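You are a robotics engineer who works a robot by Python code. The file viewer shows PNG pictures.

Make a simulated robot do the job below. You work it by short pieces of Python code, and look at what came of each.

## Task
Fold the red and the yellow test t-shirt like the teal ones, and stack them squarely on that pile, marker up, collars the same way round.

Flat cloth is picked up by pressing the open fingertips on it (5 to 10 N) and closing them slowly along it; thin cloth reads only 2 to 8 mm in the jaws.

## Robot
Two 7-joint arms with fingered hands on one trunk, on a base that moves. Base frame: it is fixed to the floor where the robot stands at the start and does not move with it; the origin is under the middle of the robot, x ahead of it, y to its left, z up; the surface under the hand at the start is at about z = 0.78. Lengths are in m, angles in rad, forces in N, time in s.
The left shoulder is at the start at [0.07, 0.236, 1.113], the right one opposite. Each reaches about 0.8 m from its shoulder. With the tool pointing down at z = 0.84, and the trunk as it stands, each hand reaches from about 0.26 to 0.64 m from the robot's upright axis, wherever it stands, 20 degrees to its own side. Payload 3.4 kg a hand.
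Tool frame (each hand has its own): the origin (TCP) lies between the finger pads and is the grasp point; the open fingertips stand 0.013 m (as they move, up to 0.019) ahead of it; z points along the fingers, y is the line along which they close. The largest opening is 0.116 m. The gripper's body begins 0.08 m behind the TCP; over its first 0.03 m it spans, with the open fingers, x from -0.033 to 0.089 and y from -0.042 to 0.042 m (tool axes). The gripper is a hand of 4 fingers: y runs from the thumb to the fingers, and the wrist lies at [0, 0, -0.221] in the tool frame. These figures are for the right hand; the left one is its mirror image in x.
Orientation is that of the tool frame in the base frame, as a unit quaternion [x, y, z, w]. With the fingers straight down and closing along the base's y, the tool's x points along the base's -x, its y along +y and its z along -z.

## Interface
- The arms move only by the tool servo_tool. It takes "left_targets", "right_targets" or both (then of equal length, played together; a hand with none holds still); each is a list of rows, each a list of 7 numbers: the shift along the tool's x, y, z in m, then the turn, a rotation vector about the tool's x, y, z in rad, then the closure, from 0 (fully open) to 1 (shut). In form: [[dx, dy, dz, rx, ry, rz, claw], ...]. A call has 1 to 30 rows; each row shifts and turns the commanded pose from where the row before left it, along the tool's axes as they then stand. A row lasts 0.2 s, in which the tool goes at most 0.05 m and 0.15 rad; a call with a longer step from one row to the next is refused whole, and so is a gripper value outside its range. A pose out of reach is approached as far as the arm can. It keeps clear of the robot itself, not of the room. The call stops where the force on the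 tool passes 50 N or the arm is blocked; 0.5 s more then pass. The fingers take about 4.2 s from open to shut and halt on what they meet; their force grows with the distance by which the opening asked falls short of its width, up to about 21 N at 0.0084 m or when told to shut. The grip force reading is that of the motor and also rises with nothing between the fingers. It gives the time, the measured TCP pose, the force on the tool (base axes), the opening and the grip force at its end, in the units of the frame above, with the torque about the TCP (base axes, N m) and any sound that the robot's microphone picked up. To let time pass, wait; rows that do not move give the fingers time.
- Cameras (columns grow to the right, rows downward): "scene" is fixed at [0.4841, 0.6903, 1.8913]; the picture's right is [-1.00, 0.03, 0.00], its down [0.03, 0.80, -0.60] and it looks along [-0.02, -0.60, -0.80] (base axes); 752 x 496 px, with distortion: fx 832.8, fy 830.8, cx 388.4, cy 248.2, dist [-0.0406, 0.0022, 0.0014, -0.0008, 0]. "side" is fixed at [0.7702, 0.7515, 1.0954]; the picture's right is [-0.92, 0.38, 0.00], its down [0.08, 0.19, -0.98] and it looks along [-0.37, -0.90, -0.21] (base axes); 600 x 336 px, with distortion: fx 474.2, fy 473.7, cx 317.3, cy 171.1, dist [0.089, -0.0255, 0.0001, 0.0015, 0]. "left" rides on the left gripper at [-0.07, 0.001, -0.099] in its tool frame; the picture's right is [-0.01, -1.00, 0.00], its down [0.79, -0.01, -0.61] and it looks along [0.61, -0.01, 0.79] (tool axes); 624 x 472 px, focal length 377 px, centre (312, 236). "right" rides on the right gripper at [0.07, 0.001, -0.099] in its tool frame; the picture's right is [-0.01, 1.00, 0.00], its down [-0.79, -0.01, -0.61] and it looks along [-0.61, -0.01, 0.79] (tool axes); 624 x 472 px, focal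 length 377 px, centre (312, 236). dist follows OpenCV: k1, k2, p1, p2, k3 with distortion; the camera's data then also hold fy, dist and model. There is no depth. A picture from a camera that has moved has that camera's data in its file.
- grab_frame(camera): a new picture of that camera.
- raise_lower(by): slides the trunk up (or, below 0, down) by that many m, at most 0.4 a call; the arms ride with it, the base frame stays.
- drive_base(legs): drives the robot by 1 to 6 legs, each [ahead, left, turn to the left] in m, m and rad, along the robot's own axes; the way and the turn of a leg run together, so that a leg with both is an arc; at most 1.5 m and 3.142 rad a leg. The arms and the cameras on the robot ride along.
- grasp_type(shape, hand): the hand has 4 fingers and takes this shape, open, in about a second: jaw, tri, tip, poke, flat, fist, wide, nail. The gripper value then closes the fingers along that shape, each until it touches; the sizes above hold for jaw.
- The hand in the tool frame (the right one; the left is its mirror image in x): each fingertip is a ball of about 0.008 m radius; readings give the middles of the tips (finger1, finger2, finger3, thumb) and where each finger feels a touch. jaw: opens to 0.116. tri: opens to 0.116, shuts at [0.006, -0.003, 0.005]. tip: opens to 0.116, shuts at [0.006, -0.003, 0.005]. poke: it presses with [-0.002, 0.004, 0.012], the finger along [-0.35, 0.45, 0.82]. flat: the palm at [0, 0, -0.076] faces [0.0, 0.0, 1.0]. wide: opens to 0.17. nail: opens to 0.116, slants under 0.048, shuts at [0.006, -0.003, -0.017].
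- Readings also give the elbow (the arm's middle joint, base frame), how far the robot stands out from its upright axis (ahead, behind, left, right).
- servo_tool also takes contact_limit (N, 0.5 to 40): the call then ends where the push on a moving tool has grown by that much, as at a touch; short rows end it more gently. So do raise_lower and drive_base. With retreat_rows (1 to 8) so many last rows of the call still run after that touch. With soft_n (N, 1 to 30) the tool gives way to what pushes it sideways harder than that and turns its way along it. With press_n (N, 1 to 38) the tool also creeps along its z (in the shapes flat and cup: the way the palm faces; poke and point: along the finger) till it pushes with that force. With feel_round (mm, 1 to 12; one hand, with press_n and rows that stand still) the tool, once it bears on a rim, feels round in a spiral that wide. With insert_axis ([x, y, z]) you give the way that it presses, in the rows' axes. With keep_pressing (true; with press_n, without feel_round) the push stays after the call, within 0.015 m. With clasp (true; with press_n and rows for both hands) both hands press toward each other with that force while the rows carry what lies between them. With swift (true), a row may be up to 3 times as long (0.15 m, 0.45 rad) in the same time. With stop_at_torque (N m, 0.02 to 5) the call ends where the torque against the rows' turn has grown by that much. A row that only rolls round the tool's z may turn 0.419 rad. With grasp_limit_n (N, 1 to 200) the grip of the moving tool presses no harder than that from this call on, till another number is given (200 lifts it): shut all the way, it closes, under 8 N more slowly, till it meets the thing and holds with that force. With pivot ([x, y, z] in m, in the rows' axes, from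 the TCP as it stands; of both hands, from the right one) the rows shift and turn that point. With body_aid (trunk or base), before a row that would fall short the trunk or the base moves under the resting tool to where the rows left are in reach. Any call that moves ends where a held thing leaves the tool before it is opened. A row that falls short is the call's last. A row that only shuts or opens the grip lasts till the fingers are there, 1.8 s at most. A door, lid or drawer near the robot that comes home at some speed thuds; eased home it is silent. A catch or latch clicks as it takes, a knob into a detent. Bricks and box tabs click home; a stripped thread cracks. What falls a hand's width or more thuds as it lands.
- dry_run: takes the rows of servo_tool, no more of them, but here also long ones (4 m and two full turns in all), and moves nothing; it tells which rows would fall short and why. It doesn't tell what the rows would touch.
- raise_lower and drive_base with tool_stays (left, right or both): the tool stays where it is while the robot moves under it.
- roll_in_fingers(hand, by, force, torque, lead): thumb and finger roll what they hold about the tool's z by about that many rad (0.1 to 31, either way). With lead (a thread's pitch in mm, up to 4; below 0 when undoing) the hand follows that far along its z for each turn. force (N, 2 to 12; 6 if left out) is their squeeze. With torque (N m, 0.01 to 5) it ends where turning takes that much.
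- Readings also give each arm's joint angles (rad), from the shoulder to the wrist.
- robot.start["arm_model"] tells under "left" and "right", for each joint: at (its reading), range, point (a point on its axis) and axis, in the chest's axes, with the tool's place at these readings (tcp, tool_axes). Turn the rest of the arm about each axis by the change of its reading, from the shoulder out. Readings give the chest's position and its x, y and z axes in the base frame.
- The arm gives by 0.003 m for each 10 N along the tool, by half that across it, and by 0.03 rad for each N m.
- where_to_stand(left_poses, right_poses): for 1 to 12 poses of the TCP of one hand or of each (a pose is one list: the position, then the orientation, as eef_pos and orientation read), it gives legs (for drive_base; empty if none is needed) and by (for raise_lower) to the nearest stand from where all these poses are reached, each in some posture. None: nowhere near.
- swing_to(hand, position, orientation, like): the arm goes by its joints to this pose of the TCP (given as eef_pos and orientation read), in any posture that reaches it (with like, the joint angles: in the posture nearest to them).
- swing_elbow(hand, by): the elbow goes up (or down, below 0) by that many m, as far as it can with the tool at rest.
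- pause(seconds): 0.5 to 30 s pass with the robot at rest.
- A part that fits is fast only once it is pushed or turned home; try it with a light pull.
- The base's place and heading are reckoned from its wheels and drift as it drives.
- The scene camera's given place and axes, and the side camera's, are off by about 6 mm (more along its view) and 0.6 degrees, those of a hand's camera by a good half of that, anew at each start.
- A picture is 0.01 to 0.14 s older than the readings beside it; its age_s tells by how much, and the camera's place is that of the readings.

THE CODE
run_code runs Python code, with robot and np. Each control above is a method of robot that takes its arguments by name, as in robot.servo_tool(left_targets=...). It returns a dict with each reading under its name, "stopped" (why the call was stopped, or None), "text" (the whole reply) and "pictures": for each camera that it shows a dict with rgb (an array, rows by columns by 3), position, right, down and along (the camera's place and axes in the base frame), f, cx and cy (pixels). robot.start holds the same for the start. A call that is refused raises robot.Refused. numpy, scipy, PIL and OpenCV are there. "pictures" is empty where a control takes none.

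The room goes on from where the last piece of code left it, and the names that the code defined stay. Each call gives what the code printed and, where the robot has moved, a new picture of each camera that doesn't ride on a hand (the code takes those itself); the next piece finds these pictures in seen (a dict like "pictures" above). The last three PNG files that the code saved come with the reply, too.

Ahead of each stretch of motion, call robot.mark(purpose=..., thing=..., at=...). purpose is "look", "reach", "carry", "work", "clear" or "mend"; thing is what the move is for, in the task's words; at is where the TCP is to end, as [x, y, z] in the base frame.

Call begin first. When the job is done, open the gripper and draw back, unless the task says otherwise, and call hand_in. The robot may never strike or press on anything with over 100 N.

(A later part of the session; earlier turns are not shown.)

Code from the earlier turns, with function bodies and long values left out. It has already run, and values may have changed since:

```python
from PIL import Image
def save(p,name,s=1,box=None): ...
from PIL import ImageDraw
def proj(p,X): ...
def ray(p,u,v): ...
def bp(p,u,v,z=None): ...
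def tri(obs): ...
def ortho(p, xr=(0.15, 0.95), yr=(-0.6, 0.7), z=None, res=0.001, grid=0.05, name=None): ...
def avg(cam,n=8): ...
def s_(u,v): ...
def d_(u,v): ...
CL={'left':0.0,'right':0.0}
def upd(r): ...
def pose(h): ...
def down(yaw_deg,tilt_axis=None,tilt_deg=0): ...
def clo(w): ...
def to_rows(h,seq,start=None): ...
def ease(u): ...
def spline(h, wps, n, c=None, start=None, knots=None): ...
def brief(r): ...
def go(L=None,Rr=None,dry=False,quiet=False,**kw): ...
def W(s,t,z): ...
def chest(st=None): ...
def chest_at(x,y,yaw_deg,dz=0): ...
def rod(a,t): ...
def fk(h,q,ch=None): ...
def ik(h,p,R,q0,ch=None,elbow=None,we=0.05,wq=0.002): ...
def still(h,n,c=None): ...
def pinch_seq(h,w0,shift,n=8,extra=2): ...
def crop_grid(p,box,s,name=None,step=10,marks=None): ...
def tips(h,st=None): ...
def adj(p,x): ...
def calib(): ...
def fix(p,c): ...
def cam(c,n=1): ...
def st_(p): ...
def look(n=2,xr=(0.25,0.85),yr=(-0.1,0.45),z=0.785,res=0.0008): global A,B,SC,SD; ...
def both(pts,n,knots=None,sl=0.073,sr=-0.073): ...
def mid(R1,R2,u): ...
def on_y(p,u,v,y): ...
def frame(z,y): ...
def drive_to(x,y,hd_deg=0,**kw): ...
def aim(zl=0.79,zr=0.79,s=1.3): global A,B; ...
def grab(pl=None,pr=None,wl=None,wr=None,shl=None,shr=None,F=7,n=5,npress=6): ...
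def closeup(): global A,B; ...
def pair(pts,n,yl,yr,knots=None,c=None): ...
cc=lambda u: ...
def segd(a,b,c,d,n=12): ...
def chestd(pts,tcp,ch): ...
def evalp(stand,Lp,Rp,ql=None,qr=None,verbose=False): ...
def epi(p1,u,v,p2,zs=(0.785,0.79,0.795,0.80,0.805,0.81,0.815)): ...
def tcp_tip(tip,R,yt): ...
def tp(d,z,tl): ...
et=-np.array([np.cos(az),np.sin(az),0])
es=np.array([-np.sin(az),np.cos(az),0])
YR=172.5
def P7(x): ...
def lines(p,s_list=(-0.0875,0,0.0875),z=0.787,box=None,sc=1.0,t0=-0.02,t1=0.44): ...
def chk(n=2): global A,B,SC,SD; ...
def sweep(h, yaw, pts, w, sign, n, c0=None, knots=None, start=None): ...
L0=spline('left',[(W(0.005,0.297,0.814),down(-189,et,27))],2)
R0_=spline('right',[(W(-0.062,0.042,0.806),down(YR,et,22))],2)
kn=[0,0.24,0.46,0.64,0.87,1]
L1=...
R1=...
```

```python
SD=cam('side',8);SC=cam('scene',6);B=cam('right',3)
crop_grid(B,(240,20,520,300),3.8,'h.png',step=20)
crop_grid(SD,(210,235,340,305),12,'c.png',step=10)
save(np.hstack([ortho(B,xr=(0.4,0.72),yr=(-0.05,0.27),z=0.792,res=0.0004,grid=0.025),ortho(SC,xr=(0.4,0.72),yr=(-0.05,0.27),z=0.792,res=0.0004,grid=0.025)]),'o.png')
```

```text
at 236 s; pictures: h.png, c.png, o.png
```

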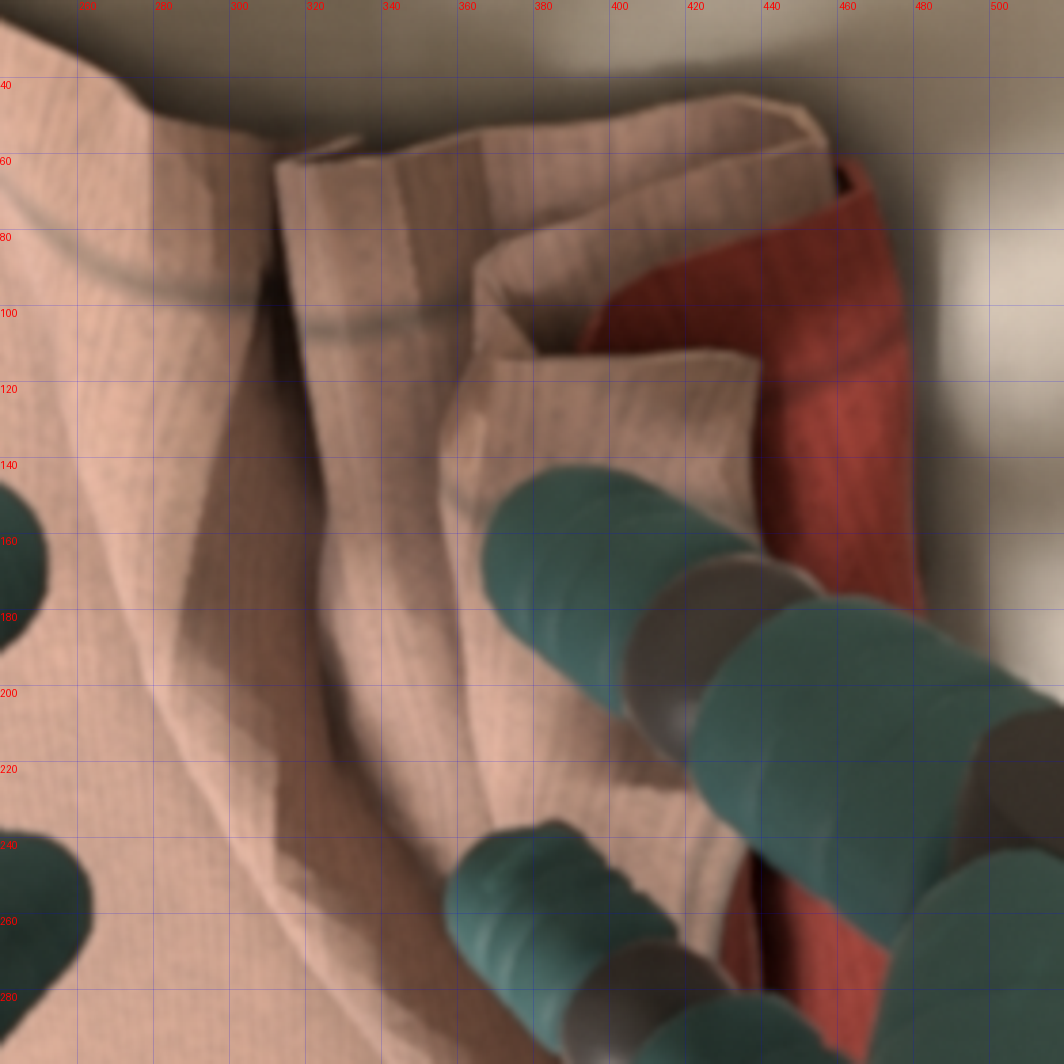

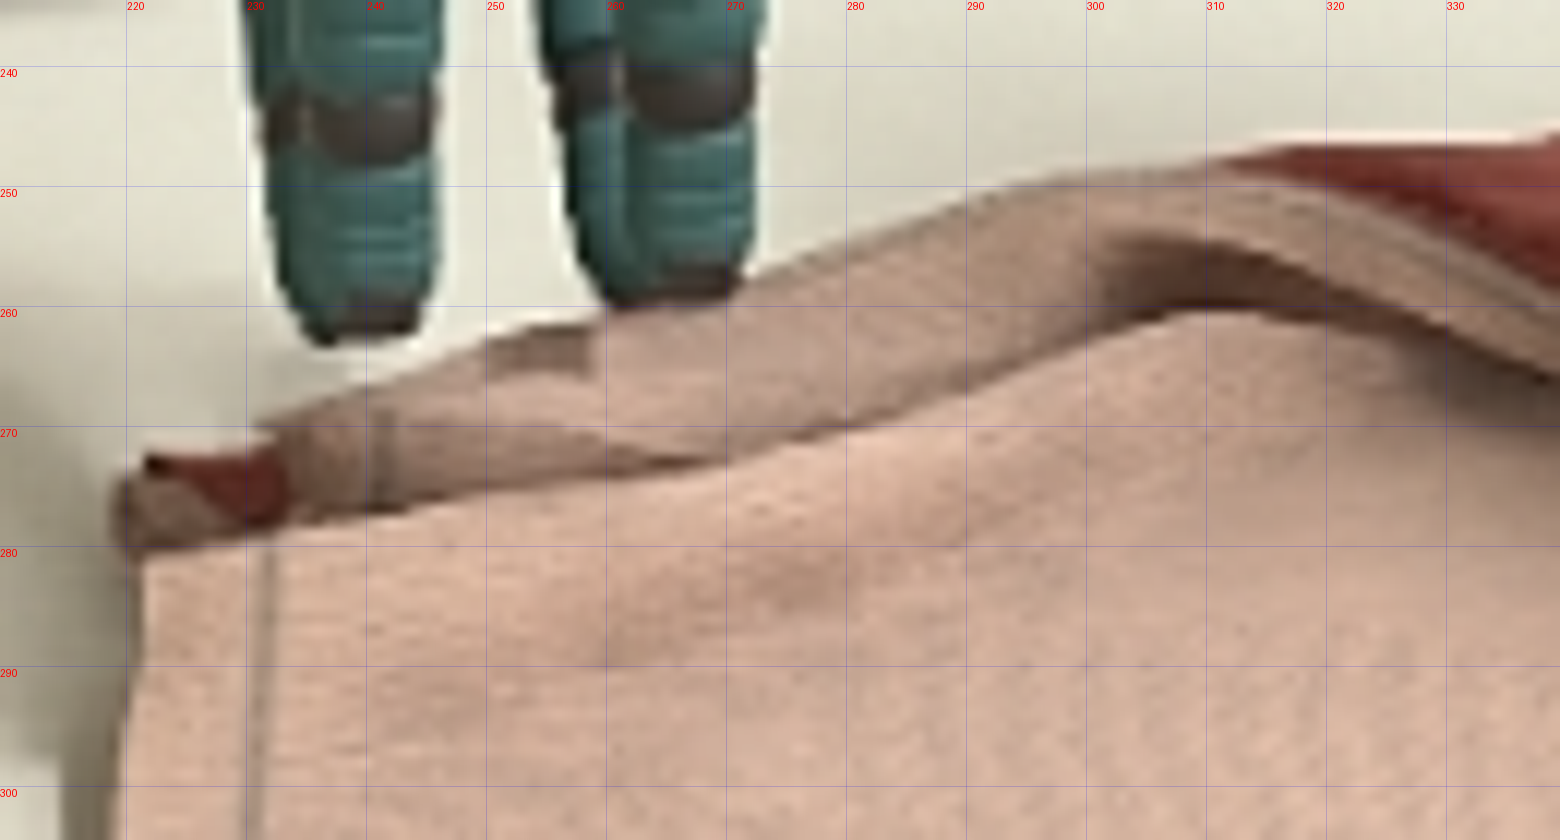

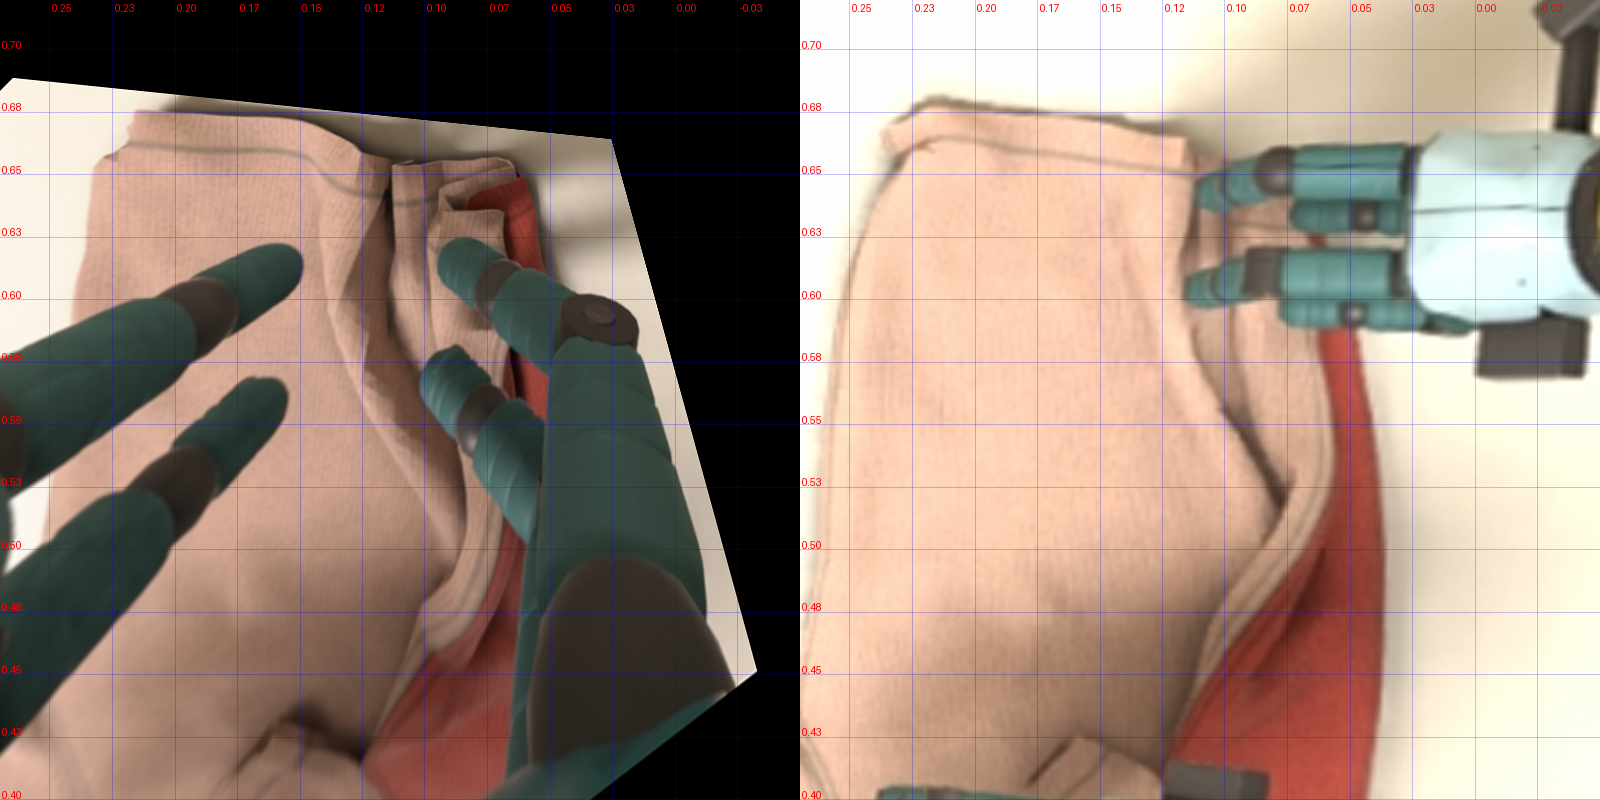

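```python
robot.mark(purpose="mend",thing="red t-shirt, slide the hem end of the right fold back out",at=[0.60,0.018,0.80])
Rr=spline('right',[(np.array([0.606,0.081,0.826]),down(YR+6,et,-6)),(np.array([0.605,0.079,0.806]),down(YR+6))],7,c=clo(0.01))
L=spline('left',[(np.array([0.372,0.30,0.86]),down(-190,et,-10)),(np.array([0.368,0.325,0.855]),down(-195))],7,c=clo(0.031))
r=go(L,Rr,dry=True)
r=go(L,Rr)
r=go(None,still('right',5),press_n=3.5)
B=cam('right',2);A=cam('left',2)
save(np.hstack([lines(A,sc=1.3),lines(B,sc=1.3)]),'h.png')
```

```text
left_targets n 7 max step 0.027 0.087
right_targets n 7 max step 0.011 0.091
every row is in reach
left fingertips at the last pose, as now bent (base frame): [[0.342, 0.303, 0.85], [0.379, 0.293, 0.85], [0.393, 0.347, 0.85], [0.356, 0.357, 0.85]]
right fingertips at the last pose, as now bent (base frame): [[0.624, 0.053, 0.801], [0.586, 0.054, 0.801], [0.587, 0.104, 0.801], [0.625, 0.104, 0.801]]
t 238.8 stopped: None base [0.098, -0.0917, 0.61] chest z 1.2734
  left [0.3675, 0.3255, 0.8554] F [-0.7, -1.0, 1.4] w 0.0308 g 0.0 q [1.19, 0.757, -1.682, 1.635, 1.251, -1.227, -1.489] elb [0.09, 0.392, 1.189]
  right [0.605, 0.0784, 0.8057] F [-0.2, 0.2, 0.9] w 0.0101 g 0.0 q [1.293, 0.407, -1.965, 1.176, -1.637, 1.009, -0.096] elb [0.542, -0.175, 1.191]
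  | left joints allow a turn about the tool's z of: [1.571, -5.411]
  | right joints allow a turn about the tool's z of: [3.142, -2.793]
t 239.9 stopped: None base [0.098, -0.0917, 0.61] chest z 1.2734
  left [0.3675, 0.3255, 0.8554] F [-0.3, -1.0, 0.8] w 0.0308 g 0.1 q [1.19, 0.757, -1.682, 1.635, 1.251, -1.227, -1.489] elb [0.09, 0.392, 1.189]
  right [0.6054, 0.0785, 0.8025] F [-0.1, 0.3, 1.2] w 0.0101 g 0.0 q [1.286, 0.401, -1.965, 1.162, -1.637, 1.005, -0.103] elb [0.541, -0.173, 1.189]
  | right joints allow a turn about the tool's z of: [3.142, -2.793]
at 240 s; pictures: scene, side, h.png
```

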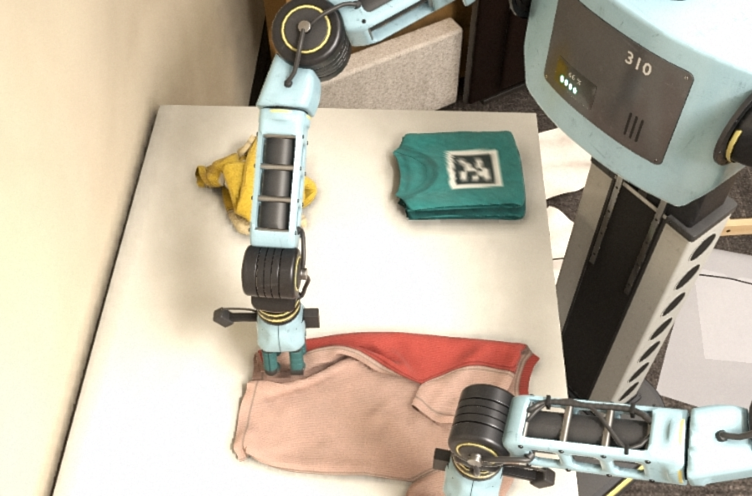

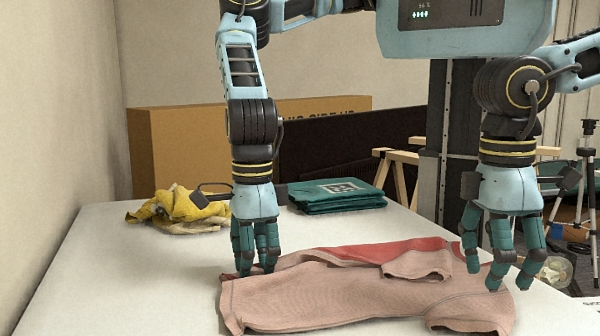

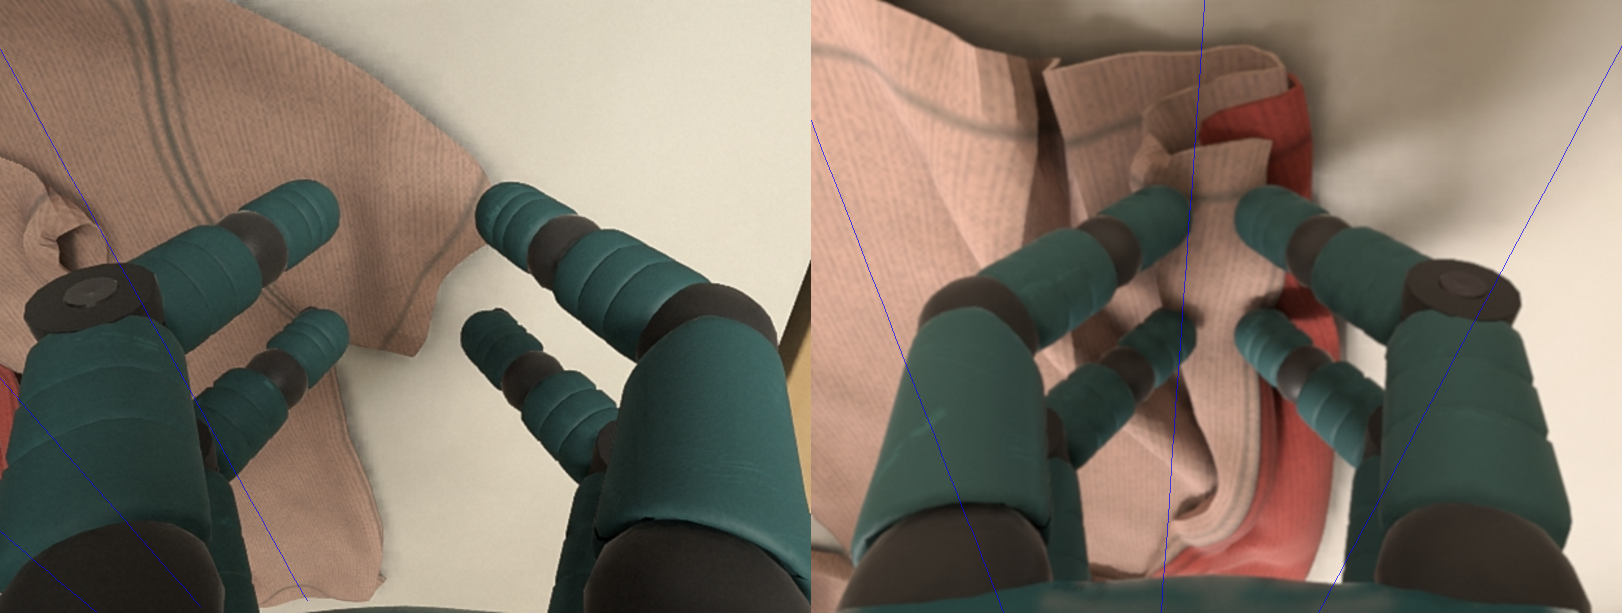

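```python
p,R=pose('right')
Rr=[(p,R,CL['right'])]*2+spline('right',[(p-es*0.060+np.array([0.002,0,0]),R)],9)
r=go(None,Rr,press_n=3.5)
chk(3)
```

```text
t 242.6 stopped: None base [0.098, -0.0917, 0.61] chest z 1.2734
  left [0.3675, 0.3254, 0.8555] F [-0.3, -0.8, 1.2] w 0.0308 g 0.0 q [1.19, 0.756, -1.682, 1.635, 1.251, -1.227, -1.489] elb [0.09, 0.392, 1.189]
  right [0.5995, 0.0191, 0.8003] F [0.0, 1.6, 2.4] w 0.0094 g 0.2 q [1.314, 0.606, -2.016, 1.415, -1.728, 0.958, -0.026] elb [0.555, -0.227, 1.2]
  | right joints allow a turn about the tool's z of: [3.142, -2.967]
at 243 s; pictures: scene, side, h.png, o.png
```

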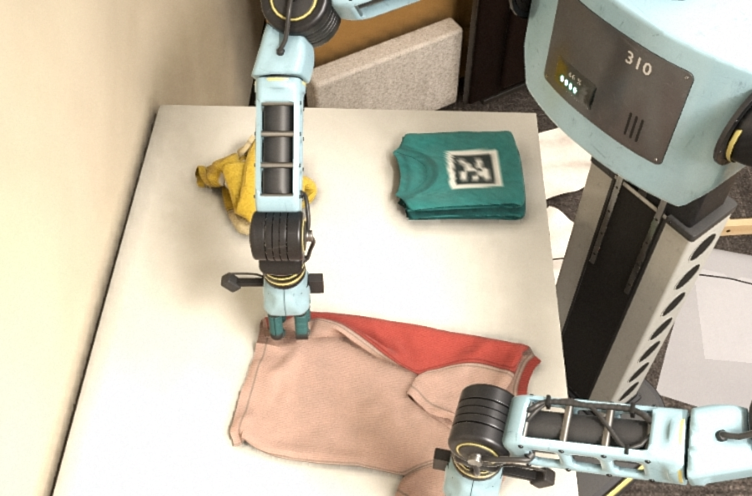

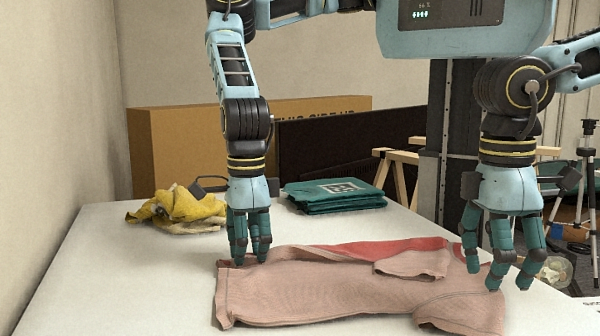

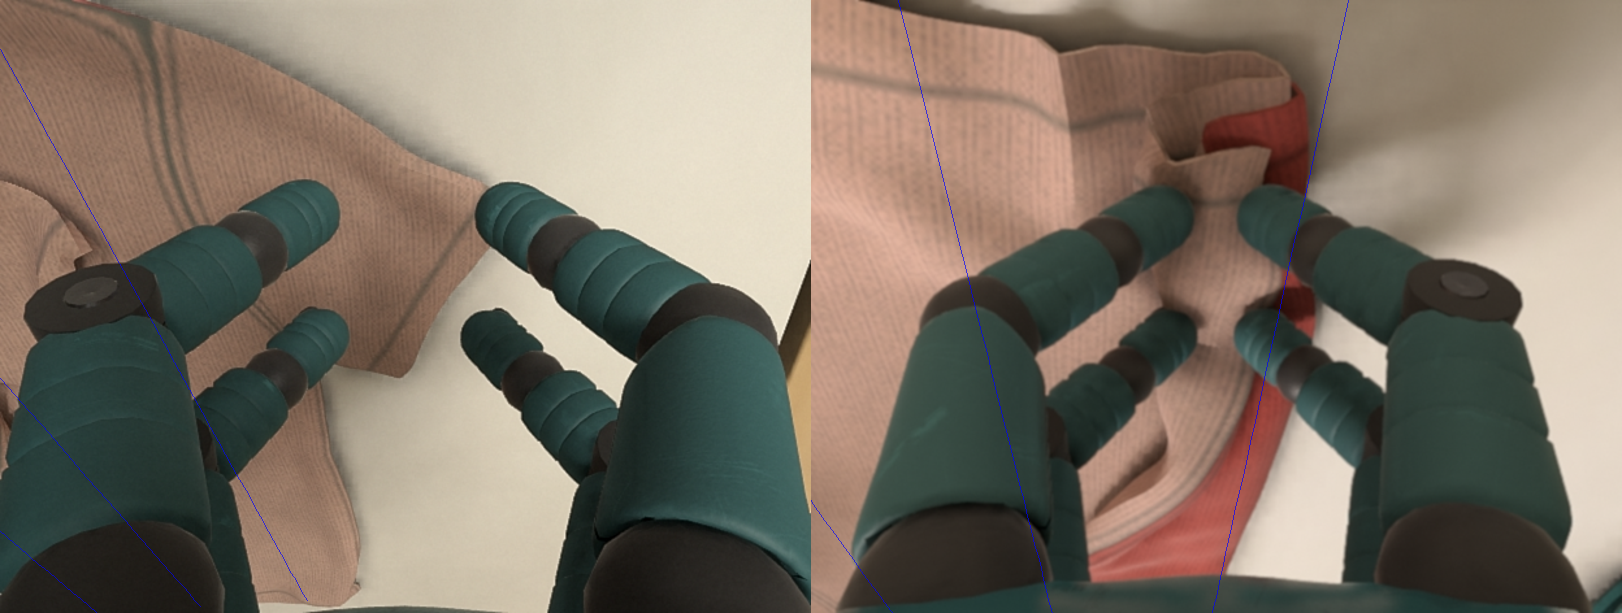

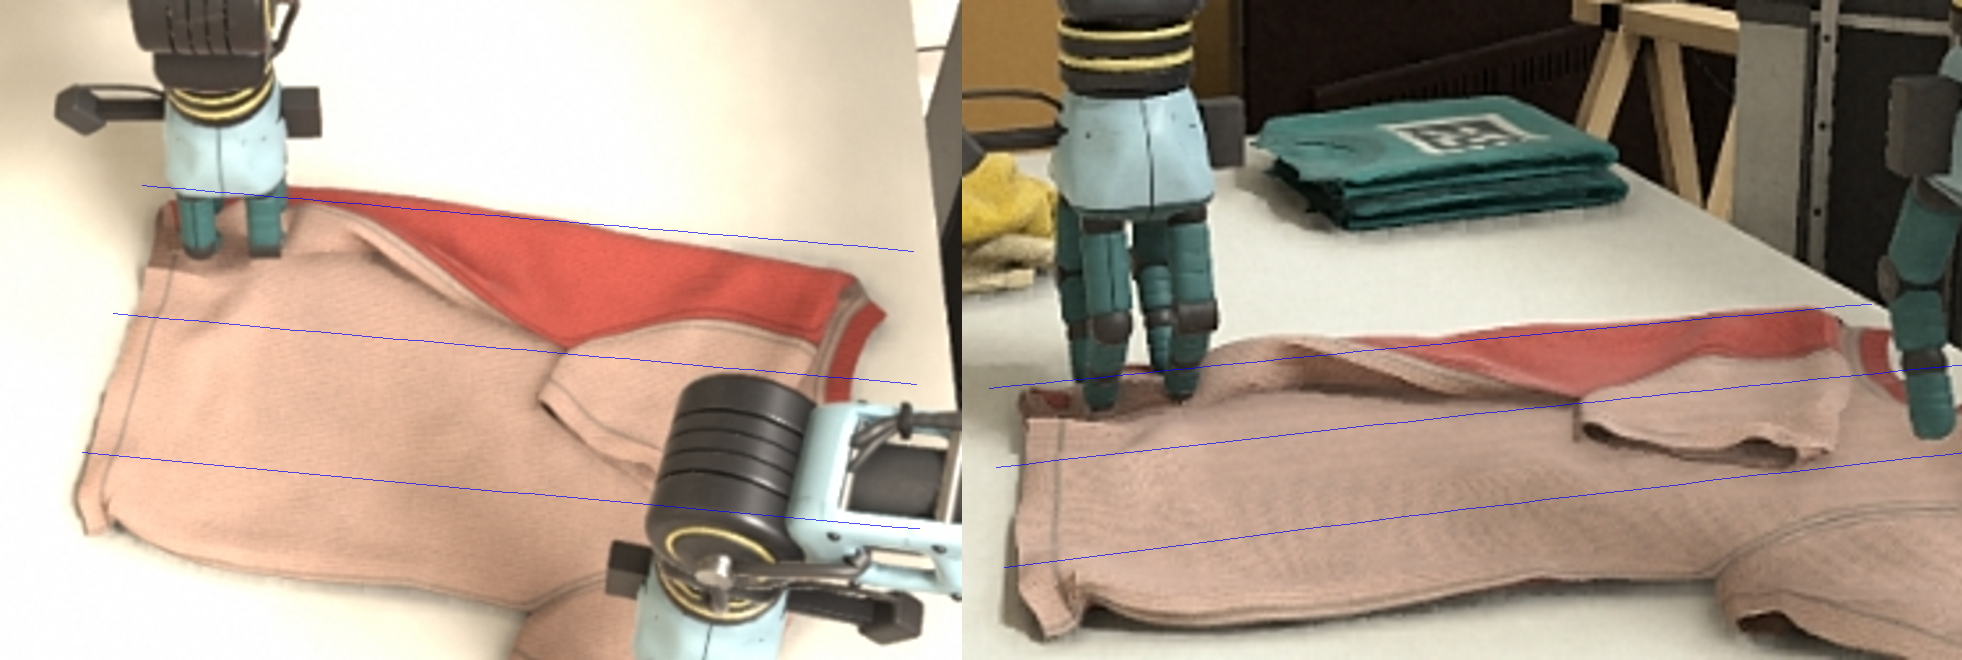

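```python
robot.mark(purpose="mend",thing="red t-shirt, roll the right crease outward at the shoulder",at=list(W(-0.07,0.33,0.805)))
L=spline('left',[(W(0.08,0.325,0.86),down(-192)),(W(-0.025,0.335,0.845),down(-190))],9,c=clo(0.012))
r=go(L)
chk(4)
save(np.hstack([ortho(A,xr=(0.2,0.7),yr=(-0.05,0.35),z=0.79,res=0.0006,grid=0.025),ortho(SC,xr=(0.2,0.7),yr=(-0.05,0.35),z=0.79,res=0.0006,grid=0.025)]),'c.png')
```

```text
t 245.1 stopped: None base [0.098, -0.0917, 0.61] chest z 1.2726
  left [0.3184, 0.0984, 0.845] F [-0.2, 0.0, -0.1] w 0.0121 g 0.0 q [1.042, 0.445, -1.785, 1.993, 0.939, -1.396, -0.696] elb [0.148, 0.341, 1.137]
  right [0.5995, 0.0186, 0.8002] F [0.0, 1.2, 2.2] w 0.0094 g 0.1 q [1.314, 0.604, -2.016, 1.415, -1.724, 0.96, -0.028] elb [0.555, -0.227, 1.2]
  | left joints allow a turn about the tool's z of: [2.618, -4.712]
at 245 s; pictures: scene, side, h.png, o.png, c.png
```

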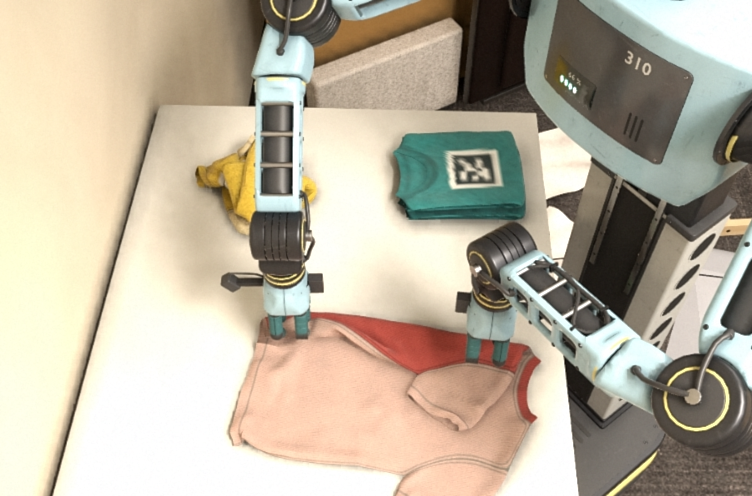

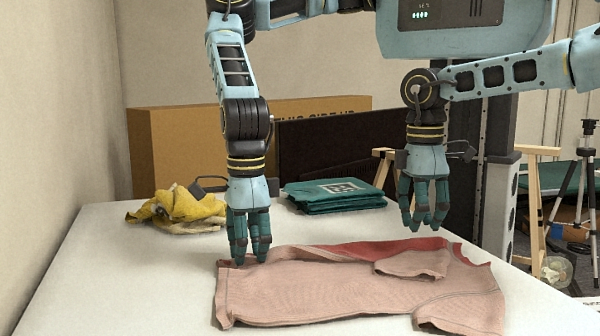

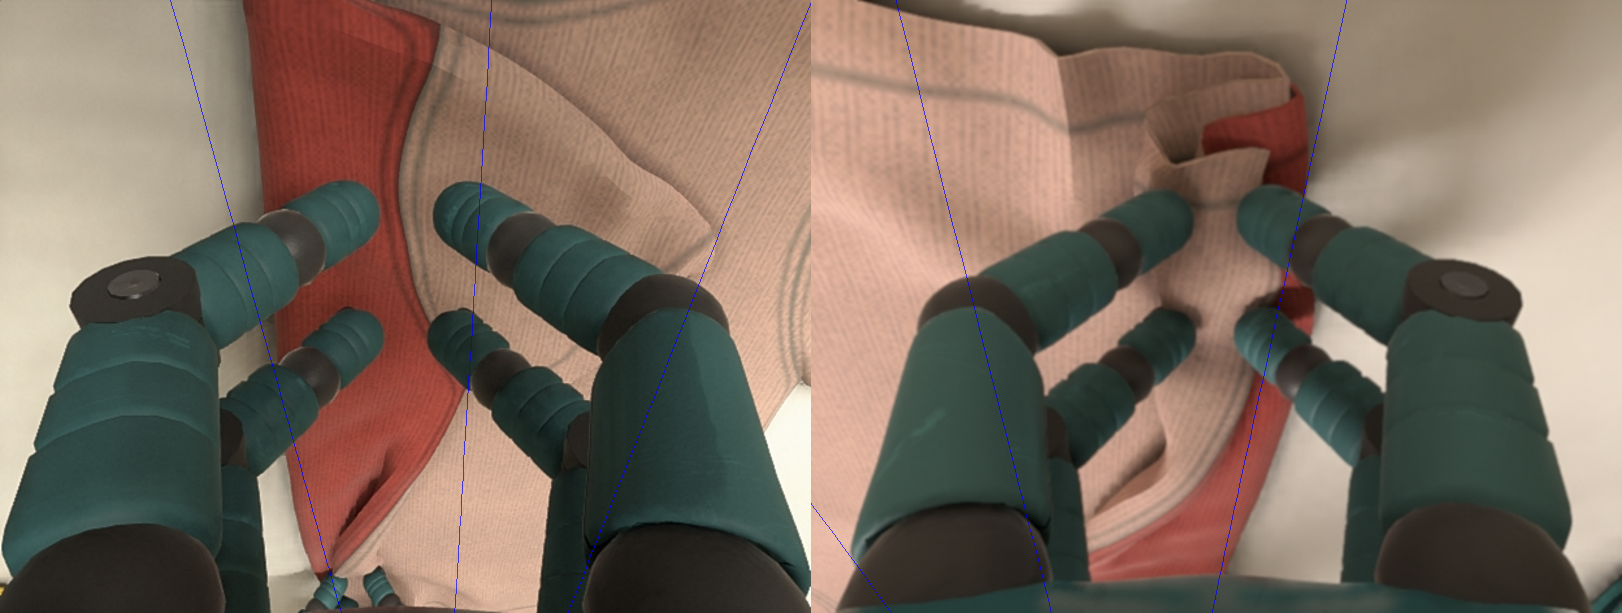

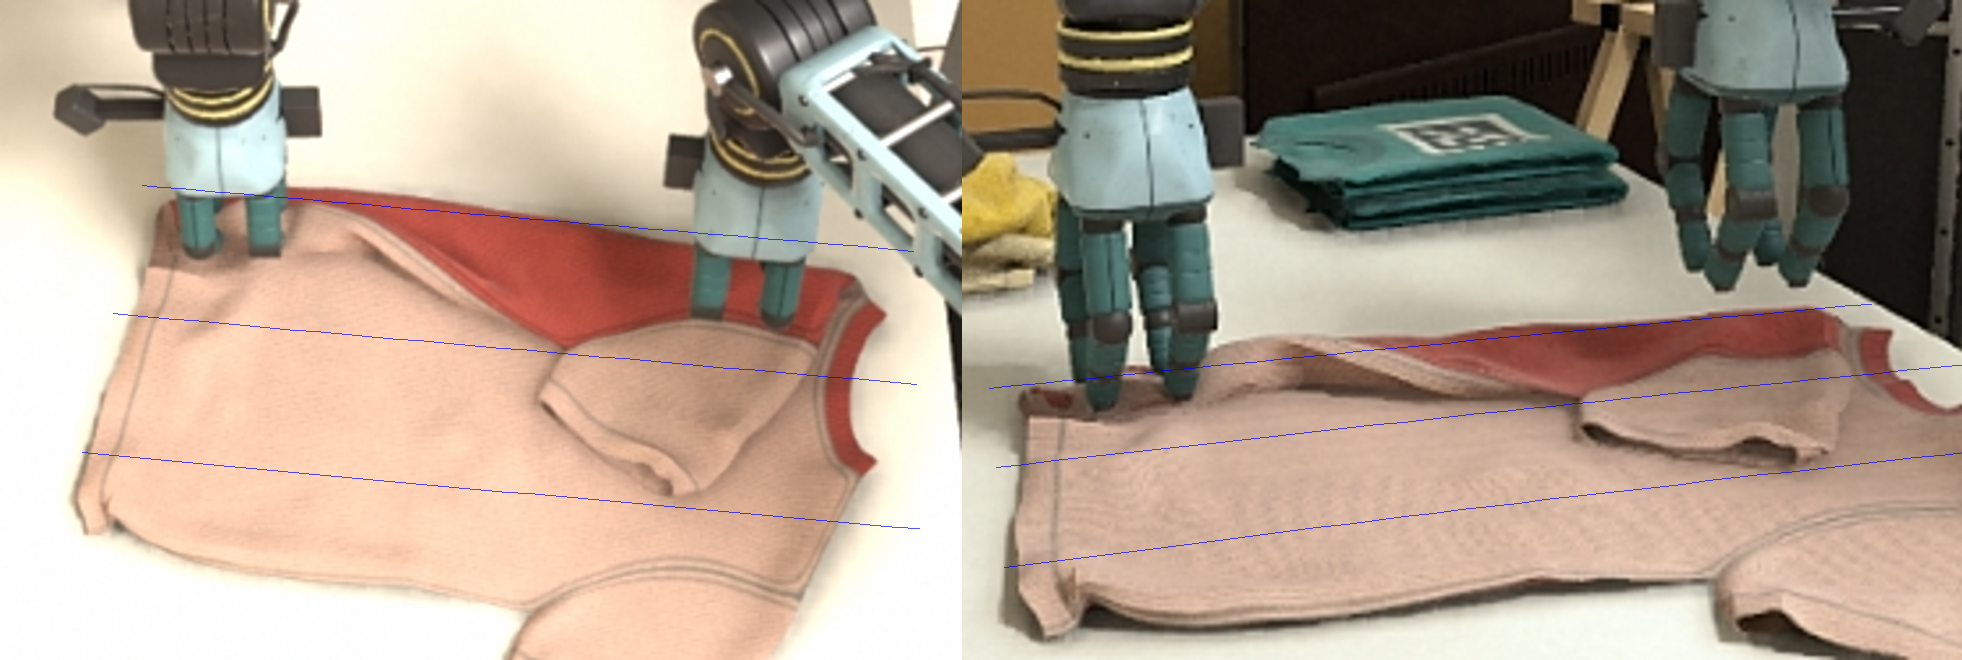

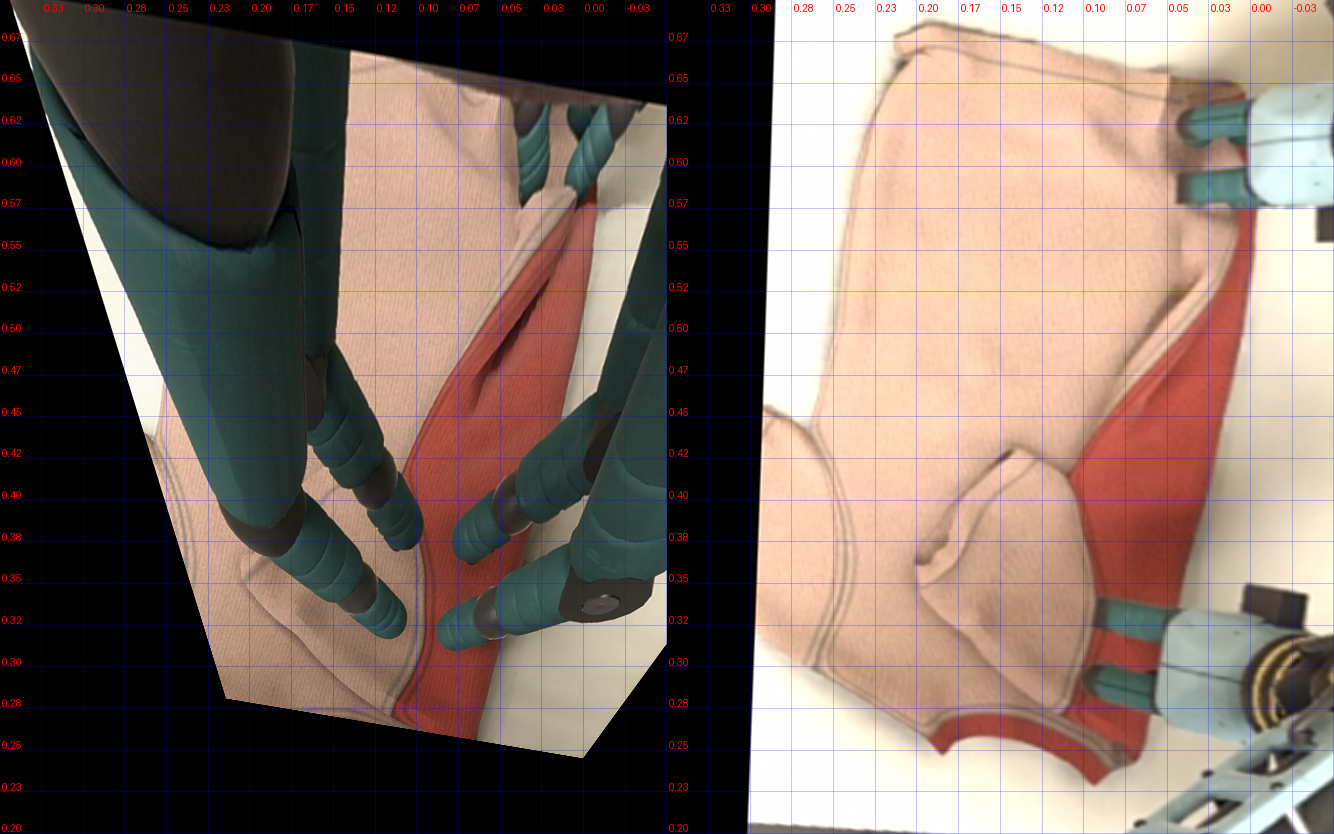

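```python
az=np.radians(-10.5)
et=-np.array([np.cos(az),np.sin(az),0]); es=np.array([-np.sin(az),np.cos(az),0])
O=np.array([0.24,0.142,0])-0.422*et
YL=-190.5;YR=169.5
print(O,st_(pose('left')[0]))
L=spline('left',[(W(-0.033,0.338,0.815),down(YL)),(W(-0.036,0.338,0.8035),down(YL))],4,c=clo(0.006))
L+=spline('left',[(W(-0.062,0.338,0.8035),down(YL))],5,start=L[-1][:2],c=clo(0.006))
r=go(L)
chk(3)
```

```text
[0.6549 0.0651 0.    ] [-0.0286  0.337   0.845 ]
t 247.5 stopped: None base [0.098, -0.0917, 0.61] chest z 1.2726
  left [0.3118, 0.0654, 0.8037] F [0.4, -1.1, 0.4] w 0.0055 g 0.2 q [0.948, 0.344, -1.838, 1.878, 0.848, -1.346, -0.663] elb [0.157, 0.315, 1.111]
  right [0.5995, 0.0185, 0.8002] F [-0.4, 0.9, 2.3] w 0.0094 g 0.0 q [1.314, 0.604, -2.016, 1.415, -1.724, 0.96, -0.028] elb [0.555, -0.227, 1.2]
  | left joints allow a turn about the tool's z of: [2.793, -4.712]
at 248 s; pictures: scene, side, h.png, o.png
```

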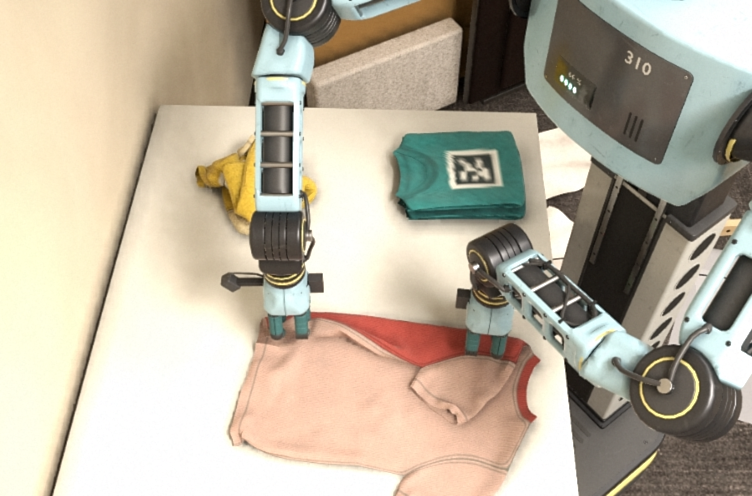

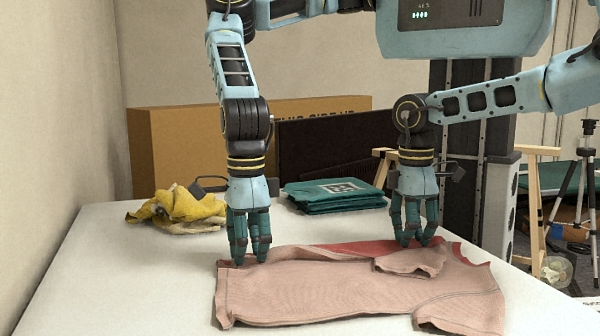

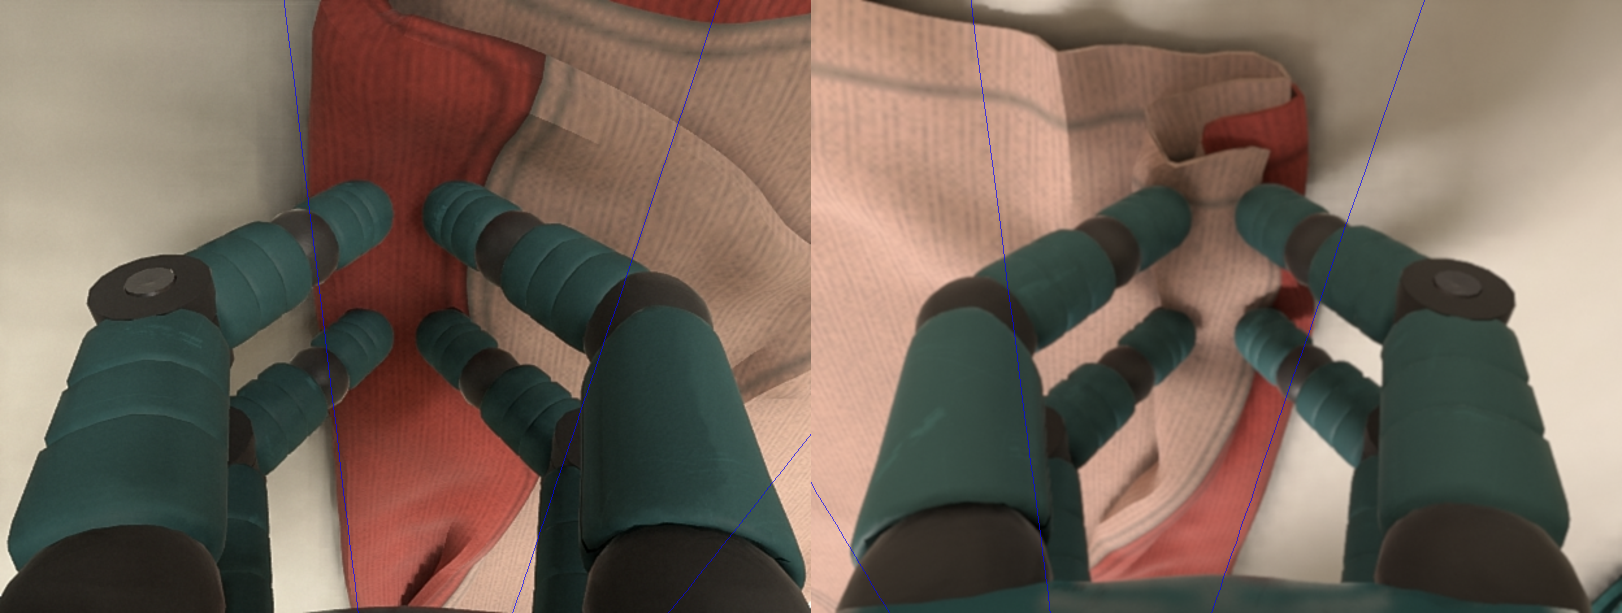

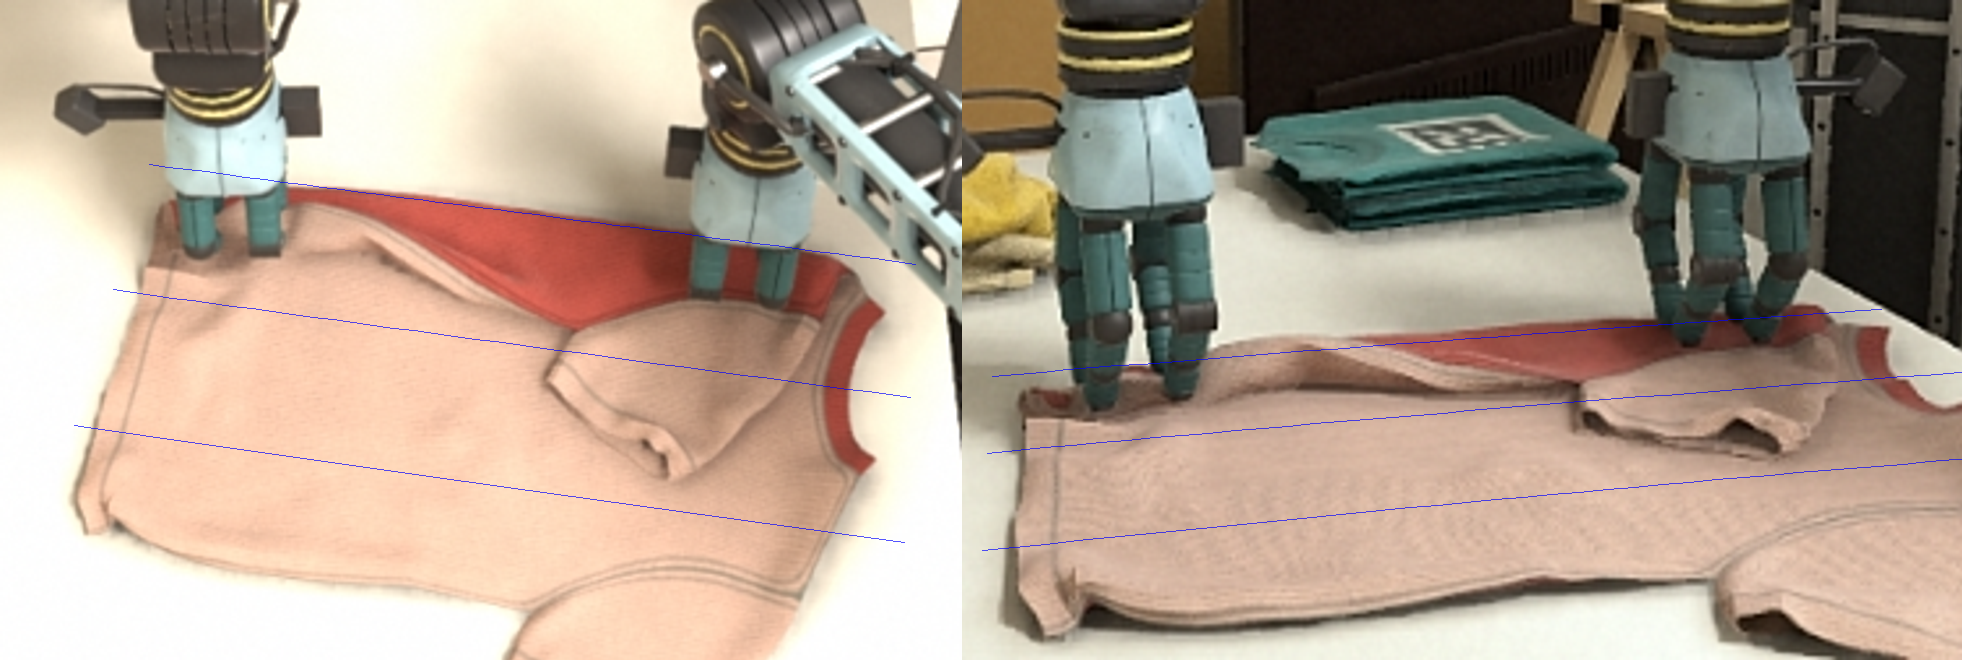

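```python
robot.mark(purpose="reach",thing="red t-shirt, left sleeve and hem corner",at=list(W(0.215,0.29,0.80)))
pl,Rl=pose('left');pr,Rr_=pose('right')
L=spline('left',[(pl+[0,0.004,0.028],Rl),(W(0.05,0.31,0.865),down(-200))],8,c=clo(0.028),knots=[0,0.3,1])
Rr=spline('right',[(pr+[0,0.003,0.028],Rr_),(W(0.01,0.045,0.852),down(YR))],8,c=clo(0.026),knots=[0,0.3,1])
r=go(L,Rr)
LF_L=[(W(0.215,0.29,0.795),down(-210)),(W(0.09,0.295,0.89),down(YL,et,-15)),(W(-0.017,0.295,0.82),down(-170,et,-30))]
LF_R=[(W(0.146,0.04,0.795),down(YR)),(W(0.10,0.04,0.825),down(YR,et,-15)),(W(0.06,0.04,0.807),down(YR,et,-35))]
for stand in [(0.09,-0.005,37,0.16),(0.10,-0.01,38,0.16),(0.11,-0.02,38,0.16),(0.10,0.0,35,0.16)]:
    print(stand,evalp(stand,LF_L,LF_R).round(3))
r=robot.where_to_stand(left_poses=[P7(x) for x in LF_L],right_poses=[P7(x) for x in LF_R]); print(r['text'])
```

```text
t 249.8 stopped: None base [0.098, -0.0917, 0.61] chest z 1.2729
  left [0.3589, 0.1715, 0.8655] F [0.3, -0.9, -0.4] w 0.0281 g 0.0 q [1.157, 0.552, -1.731, 1.897, 1.096, -1.34, -1.094] elb [0.137, 0.366, 1.169]
  right [0.6127, 0.0837, 0.8508] F [-0.2, -0.7, 0.0] w 0.0269 g 0.1 q [1.37, 0.45, -1.92, 1.25, -1.613, 1.105, 0.059] elb [0.55, -0.182, 1.212]
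  | left joints allow a turn about the tool's z of: [1.92, -5.061]
  | right joints allow a turn about the tool's z of: [2.967, -2.967]
(0.09, -0.005, 37, 0.16) [0.    0.    0.085 0.198 0.25  1.316 1.756 0.555 1.543]
(0.1, -0.01, 38, 0.16) [0.    0.    0.084 0.207 0.253 1.339 1.787 0.667 1.588]
(0.11, -0.02, 38, 0.16) [0.    0.    0.086 0.202 0.255 1.376 1.838 0.658 1.604]
(0.1, 0.0, 35, 0.16) [0.    0.    0.085 0.194 0.251 1.388 1.826 0.59  1.559]
legs: [[0.075, 0.075, 0.0]]
by: -0.2
at 250 s; pictures: scene, side
```

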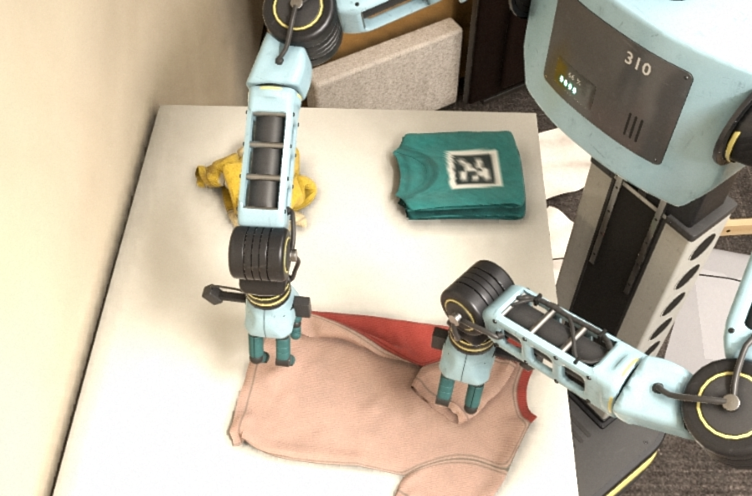

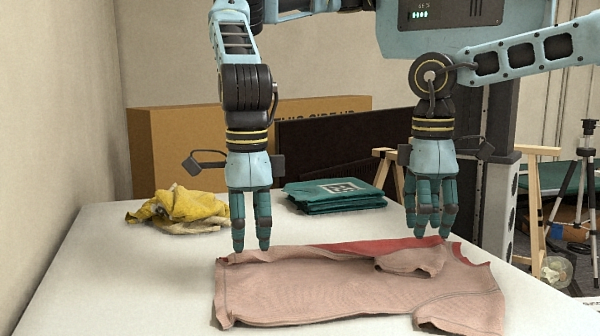

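```python
r=drive_to(0.105,-0.003,37)
L=spline('left',[(W(0.215,0.29,0.84),down(-210))]+LF_L,24)
Rr=spline('right',[(W(0.146,0.04,0.835),down(YR))]+LF_R,24)
r=go(L,Rr,dry=True)
```

```text
t 251.7 stopped: None base [0.1103, -0.0002, 0.64] chest z 1.2729
  left [0.3576, 0.2681, 0.8654] F [-0.5, -0.5, 0.6] w 0.0281 g 0.1 q [1.155, 0.552, -1.731, 1.895, 1.098, -1.34, -1.094] elb [0.129, 0.456, 1.169]
  right [0.6146, 0.1892, 0.8511] F [-0.3, 0.3, -0.1] w 0.0269 g 0.0 q [1.372, 0.452, -1.92, 1.251, -1.614, 1.103, 0.059] elb [0.561, -0.078, 1.212]
left_targets n 24 max step 0.038 0.079
right_targets n 24 max step 0.018 0.057
every row is in reach
left fingertips at the last pose, as now bent (base frame): [[0.348, 0.084, 0.802], [0.385, 0.089, 0.808], [0.376, 0.127, 0.829], [0.339, 0.122, 0.823]]
right fingertips at the last pose, as now bent (base frame): [[0.642, 0.115, 0.791], [0.605, 0.122, 0.791], [0.611, 0.155, 0.815], [0.649, 0.148, 0.816]]
at 252 s; pictures: scene, side
```

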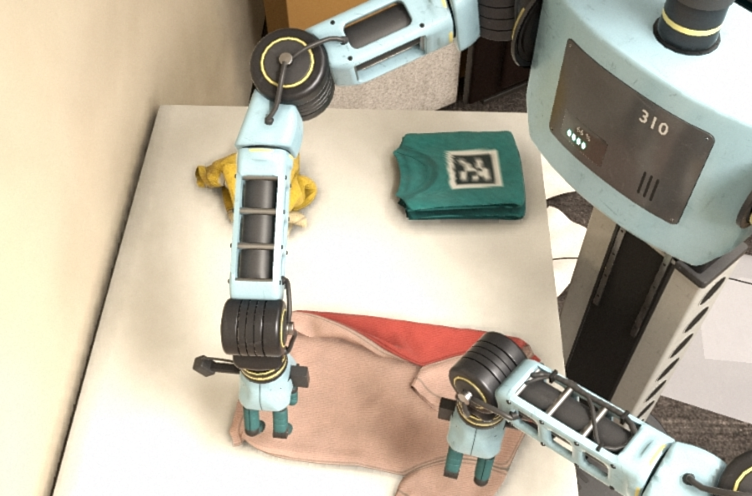

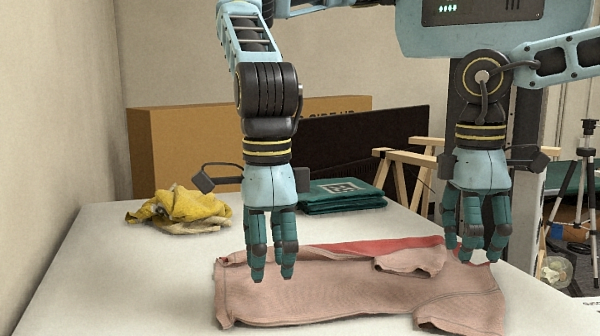

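```python
A=cam('left',3);B=cam('right',3)
def tipmarks(p,R,w,z=0.785):
    T=np.array([p+R.apply([sx*0.019,sy*(w/2+0.008),0]) for sx in(-1,1) for sy in(-1,1)]); T[:,2]=z; return T
def omark(p,xr,yr,z,res,marks,grid=0.025):
    im=Image.fromarray(ortho(p,xr=xr,yr=yr,z=z,res=res,grid=grid)); d=ImageDraw.Draw(im)
    for X in marks:
        c=(yr[1]-X[1])/res; r_=(xr[1]-X[0])/res; k=0.008/res; d.ellipse([c-k,r_-k,c+k,r_+k],outline=(255,0,255))
    return np.array(im)
mL=tipmarks(W(0.215,0.29,0.795),down(-210),0.028); mR=tipmarks(W(0.146,0.04,0.795),down(YR),0.026)
save(np.hstack([omark(A,(0.27,0.52),(0.18,0.42),0.785,0.0004,mL),omark(B,(0.47,0.72),(0.08,0.32),0.785,0.0004,mR)]),'o.png')
save(np.hstack([np.array(crop_grid(A,(0,0,624,472),1.3,step=50,marks=mL)),np.array(crop_grid(B,(0,0,624,472),1.3,step=50,marks=mR))]),'h.png')
```

```text
at 252 s; pictures: o.png, h.png
```

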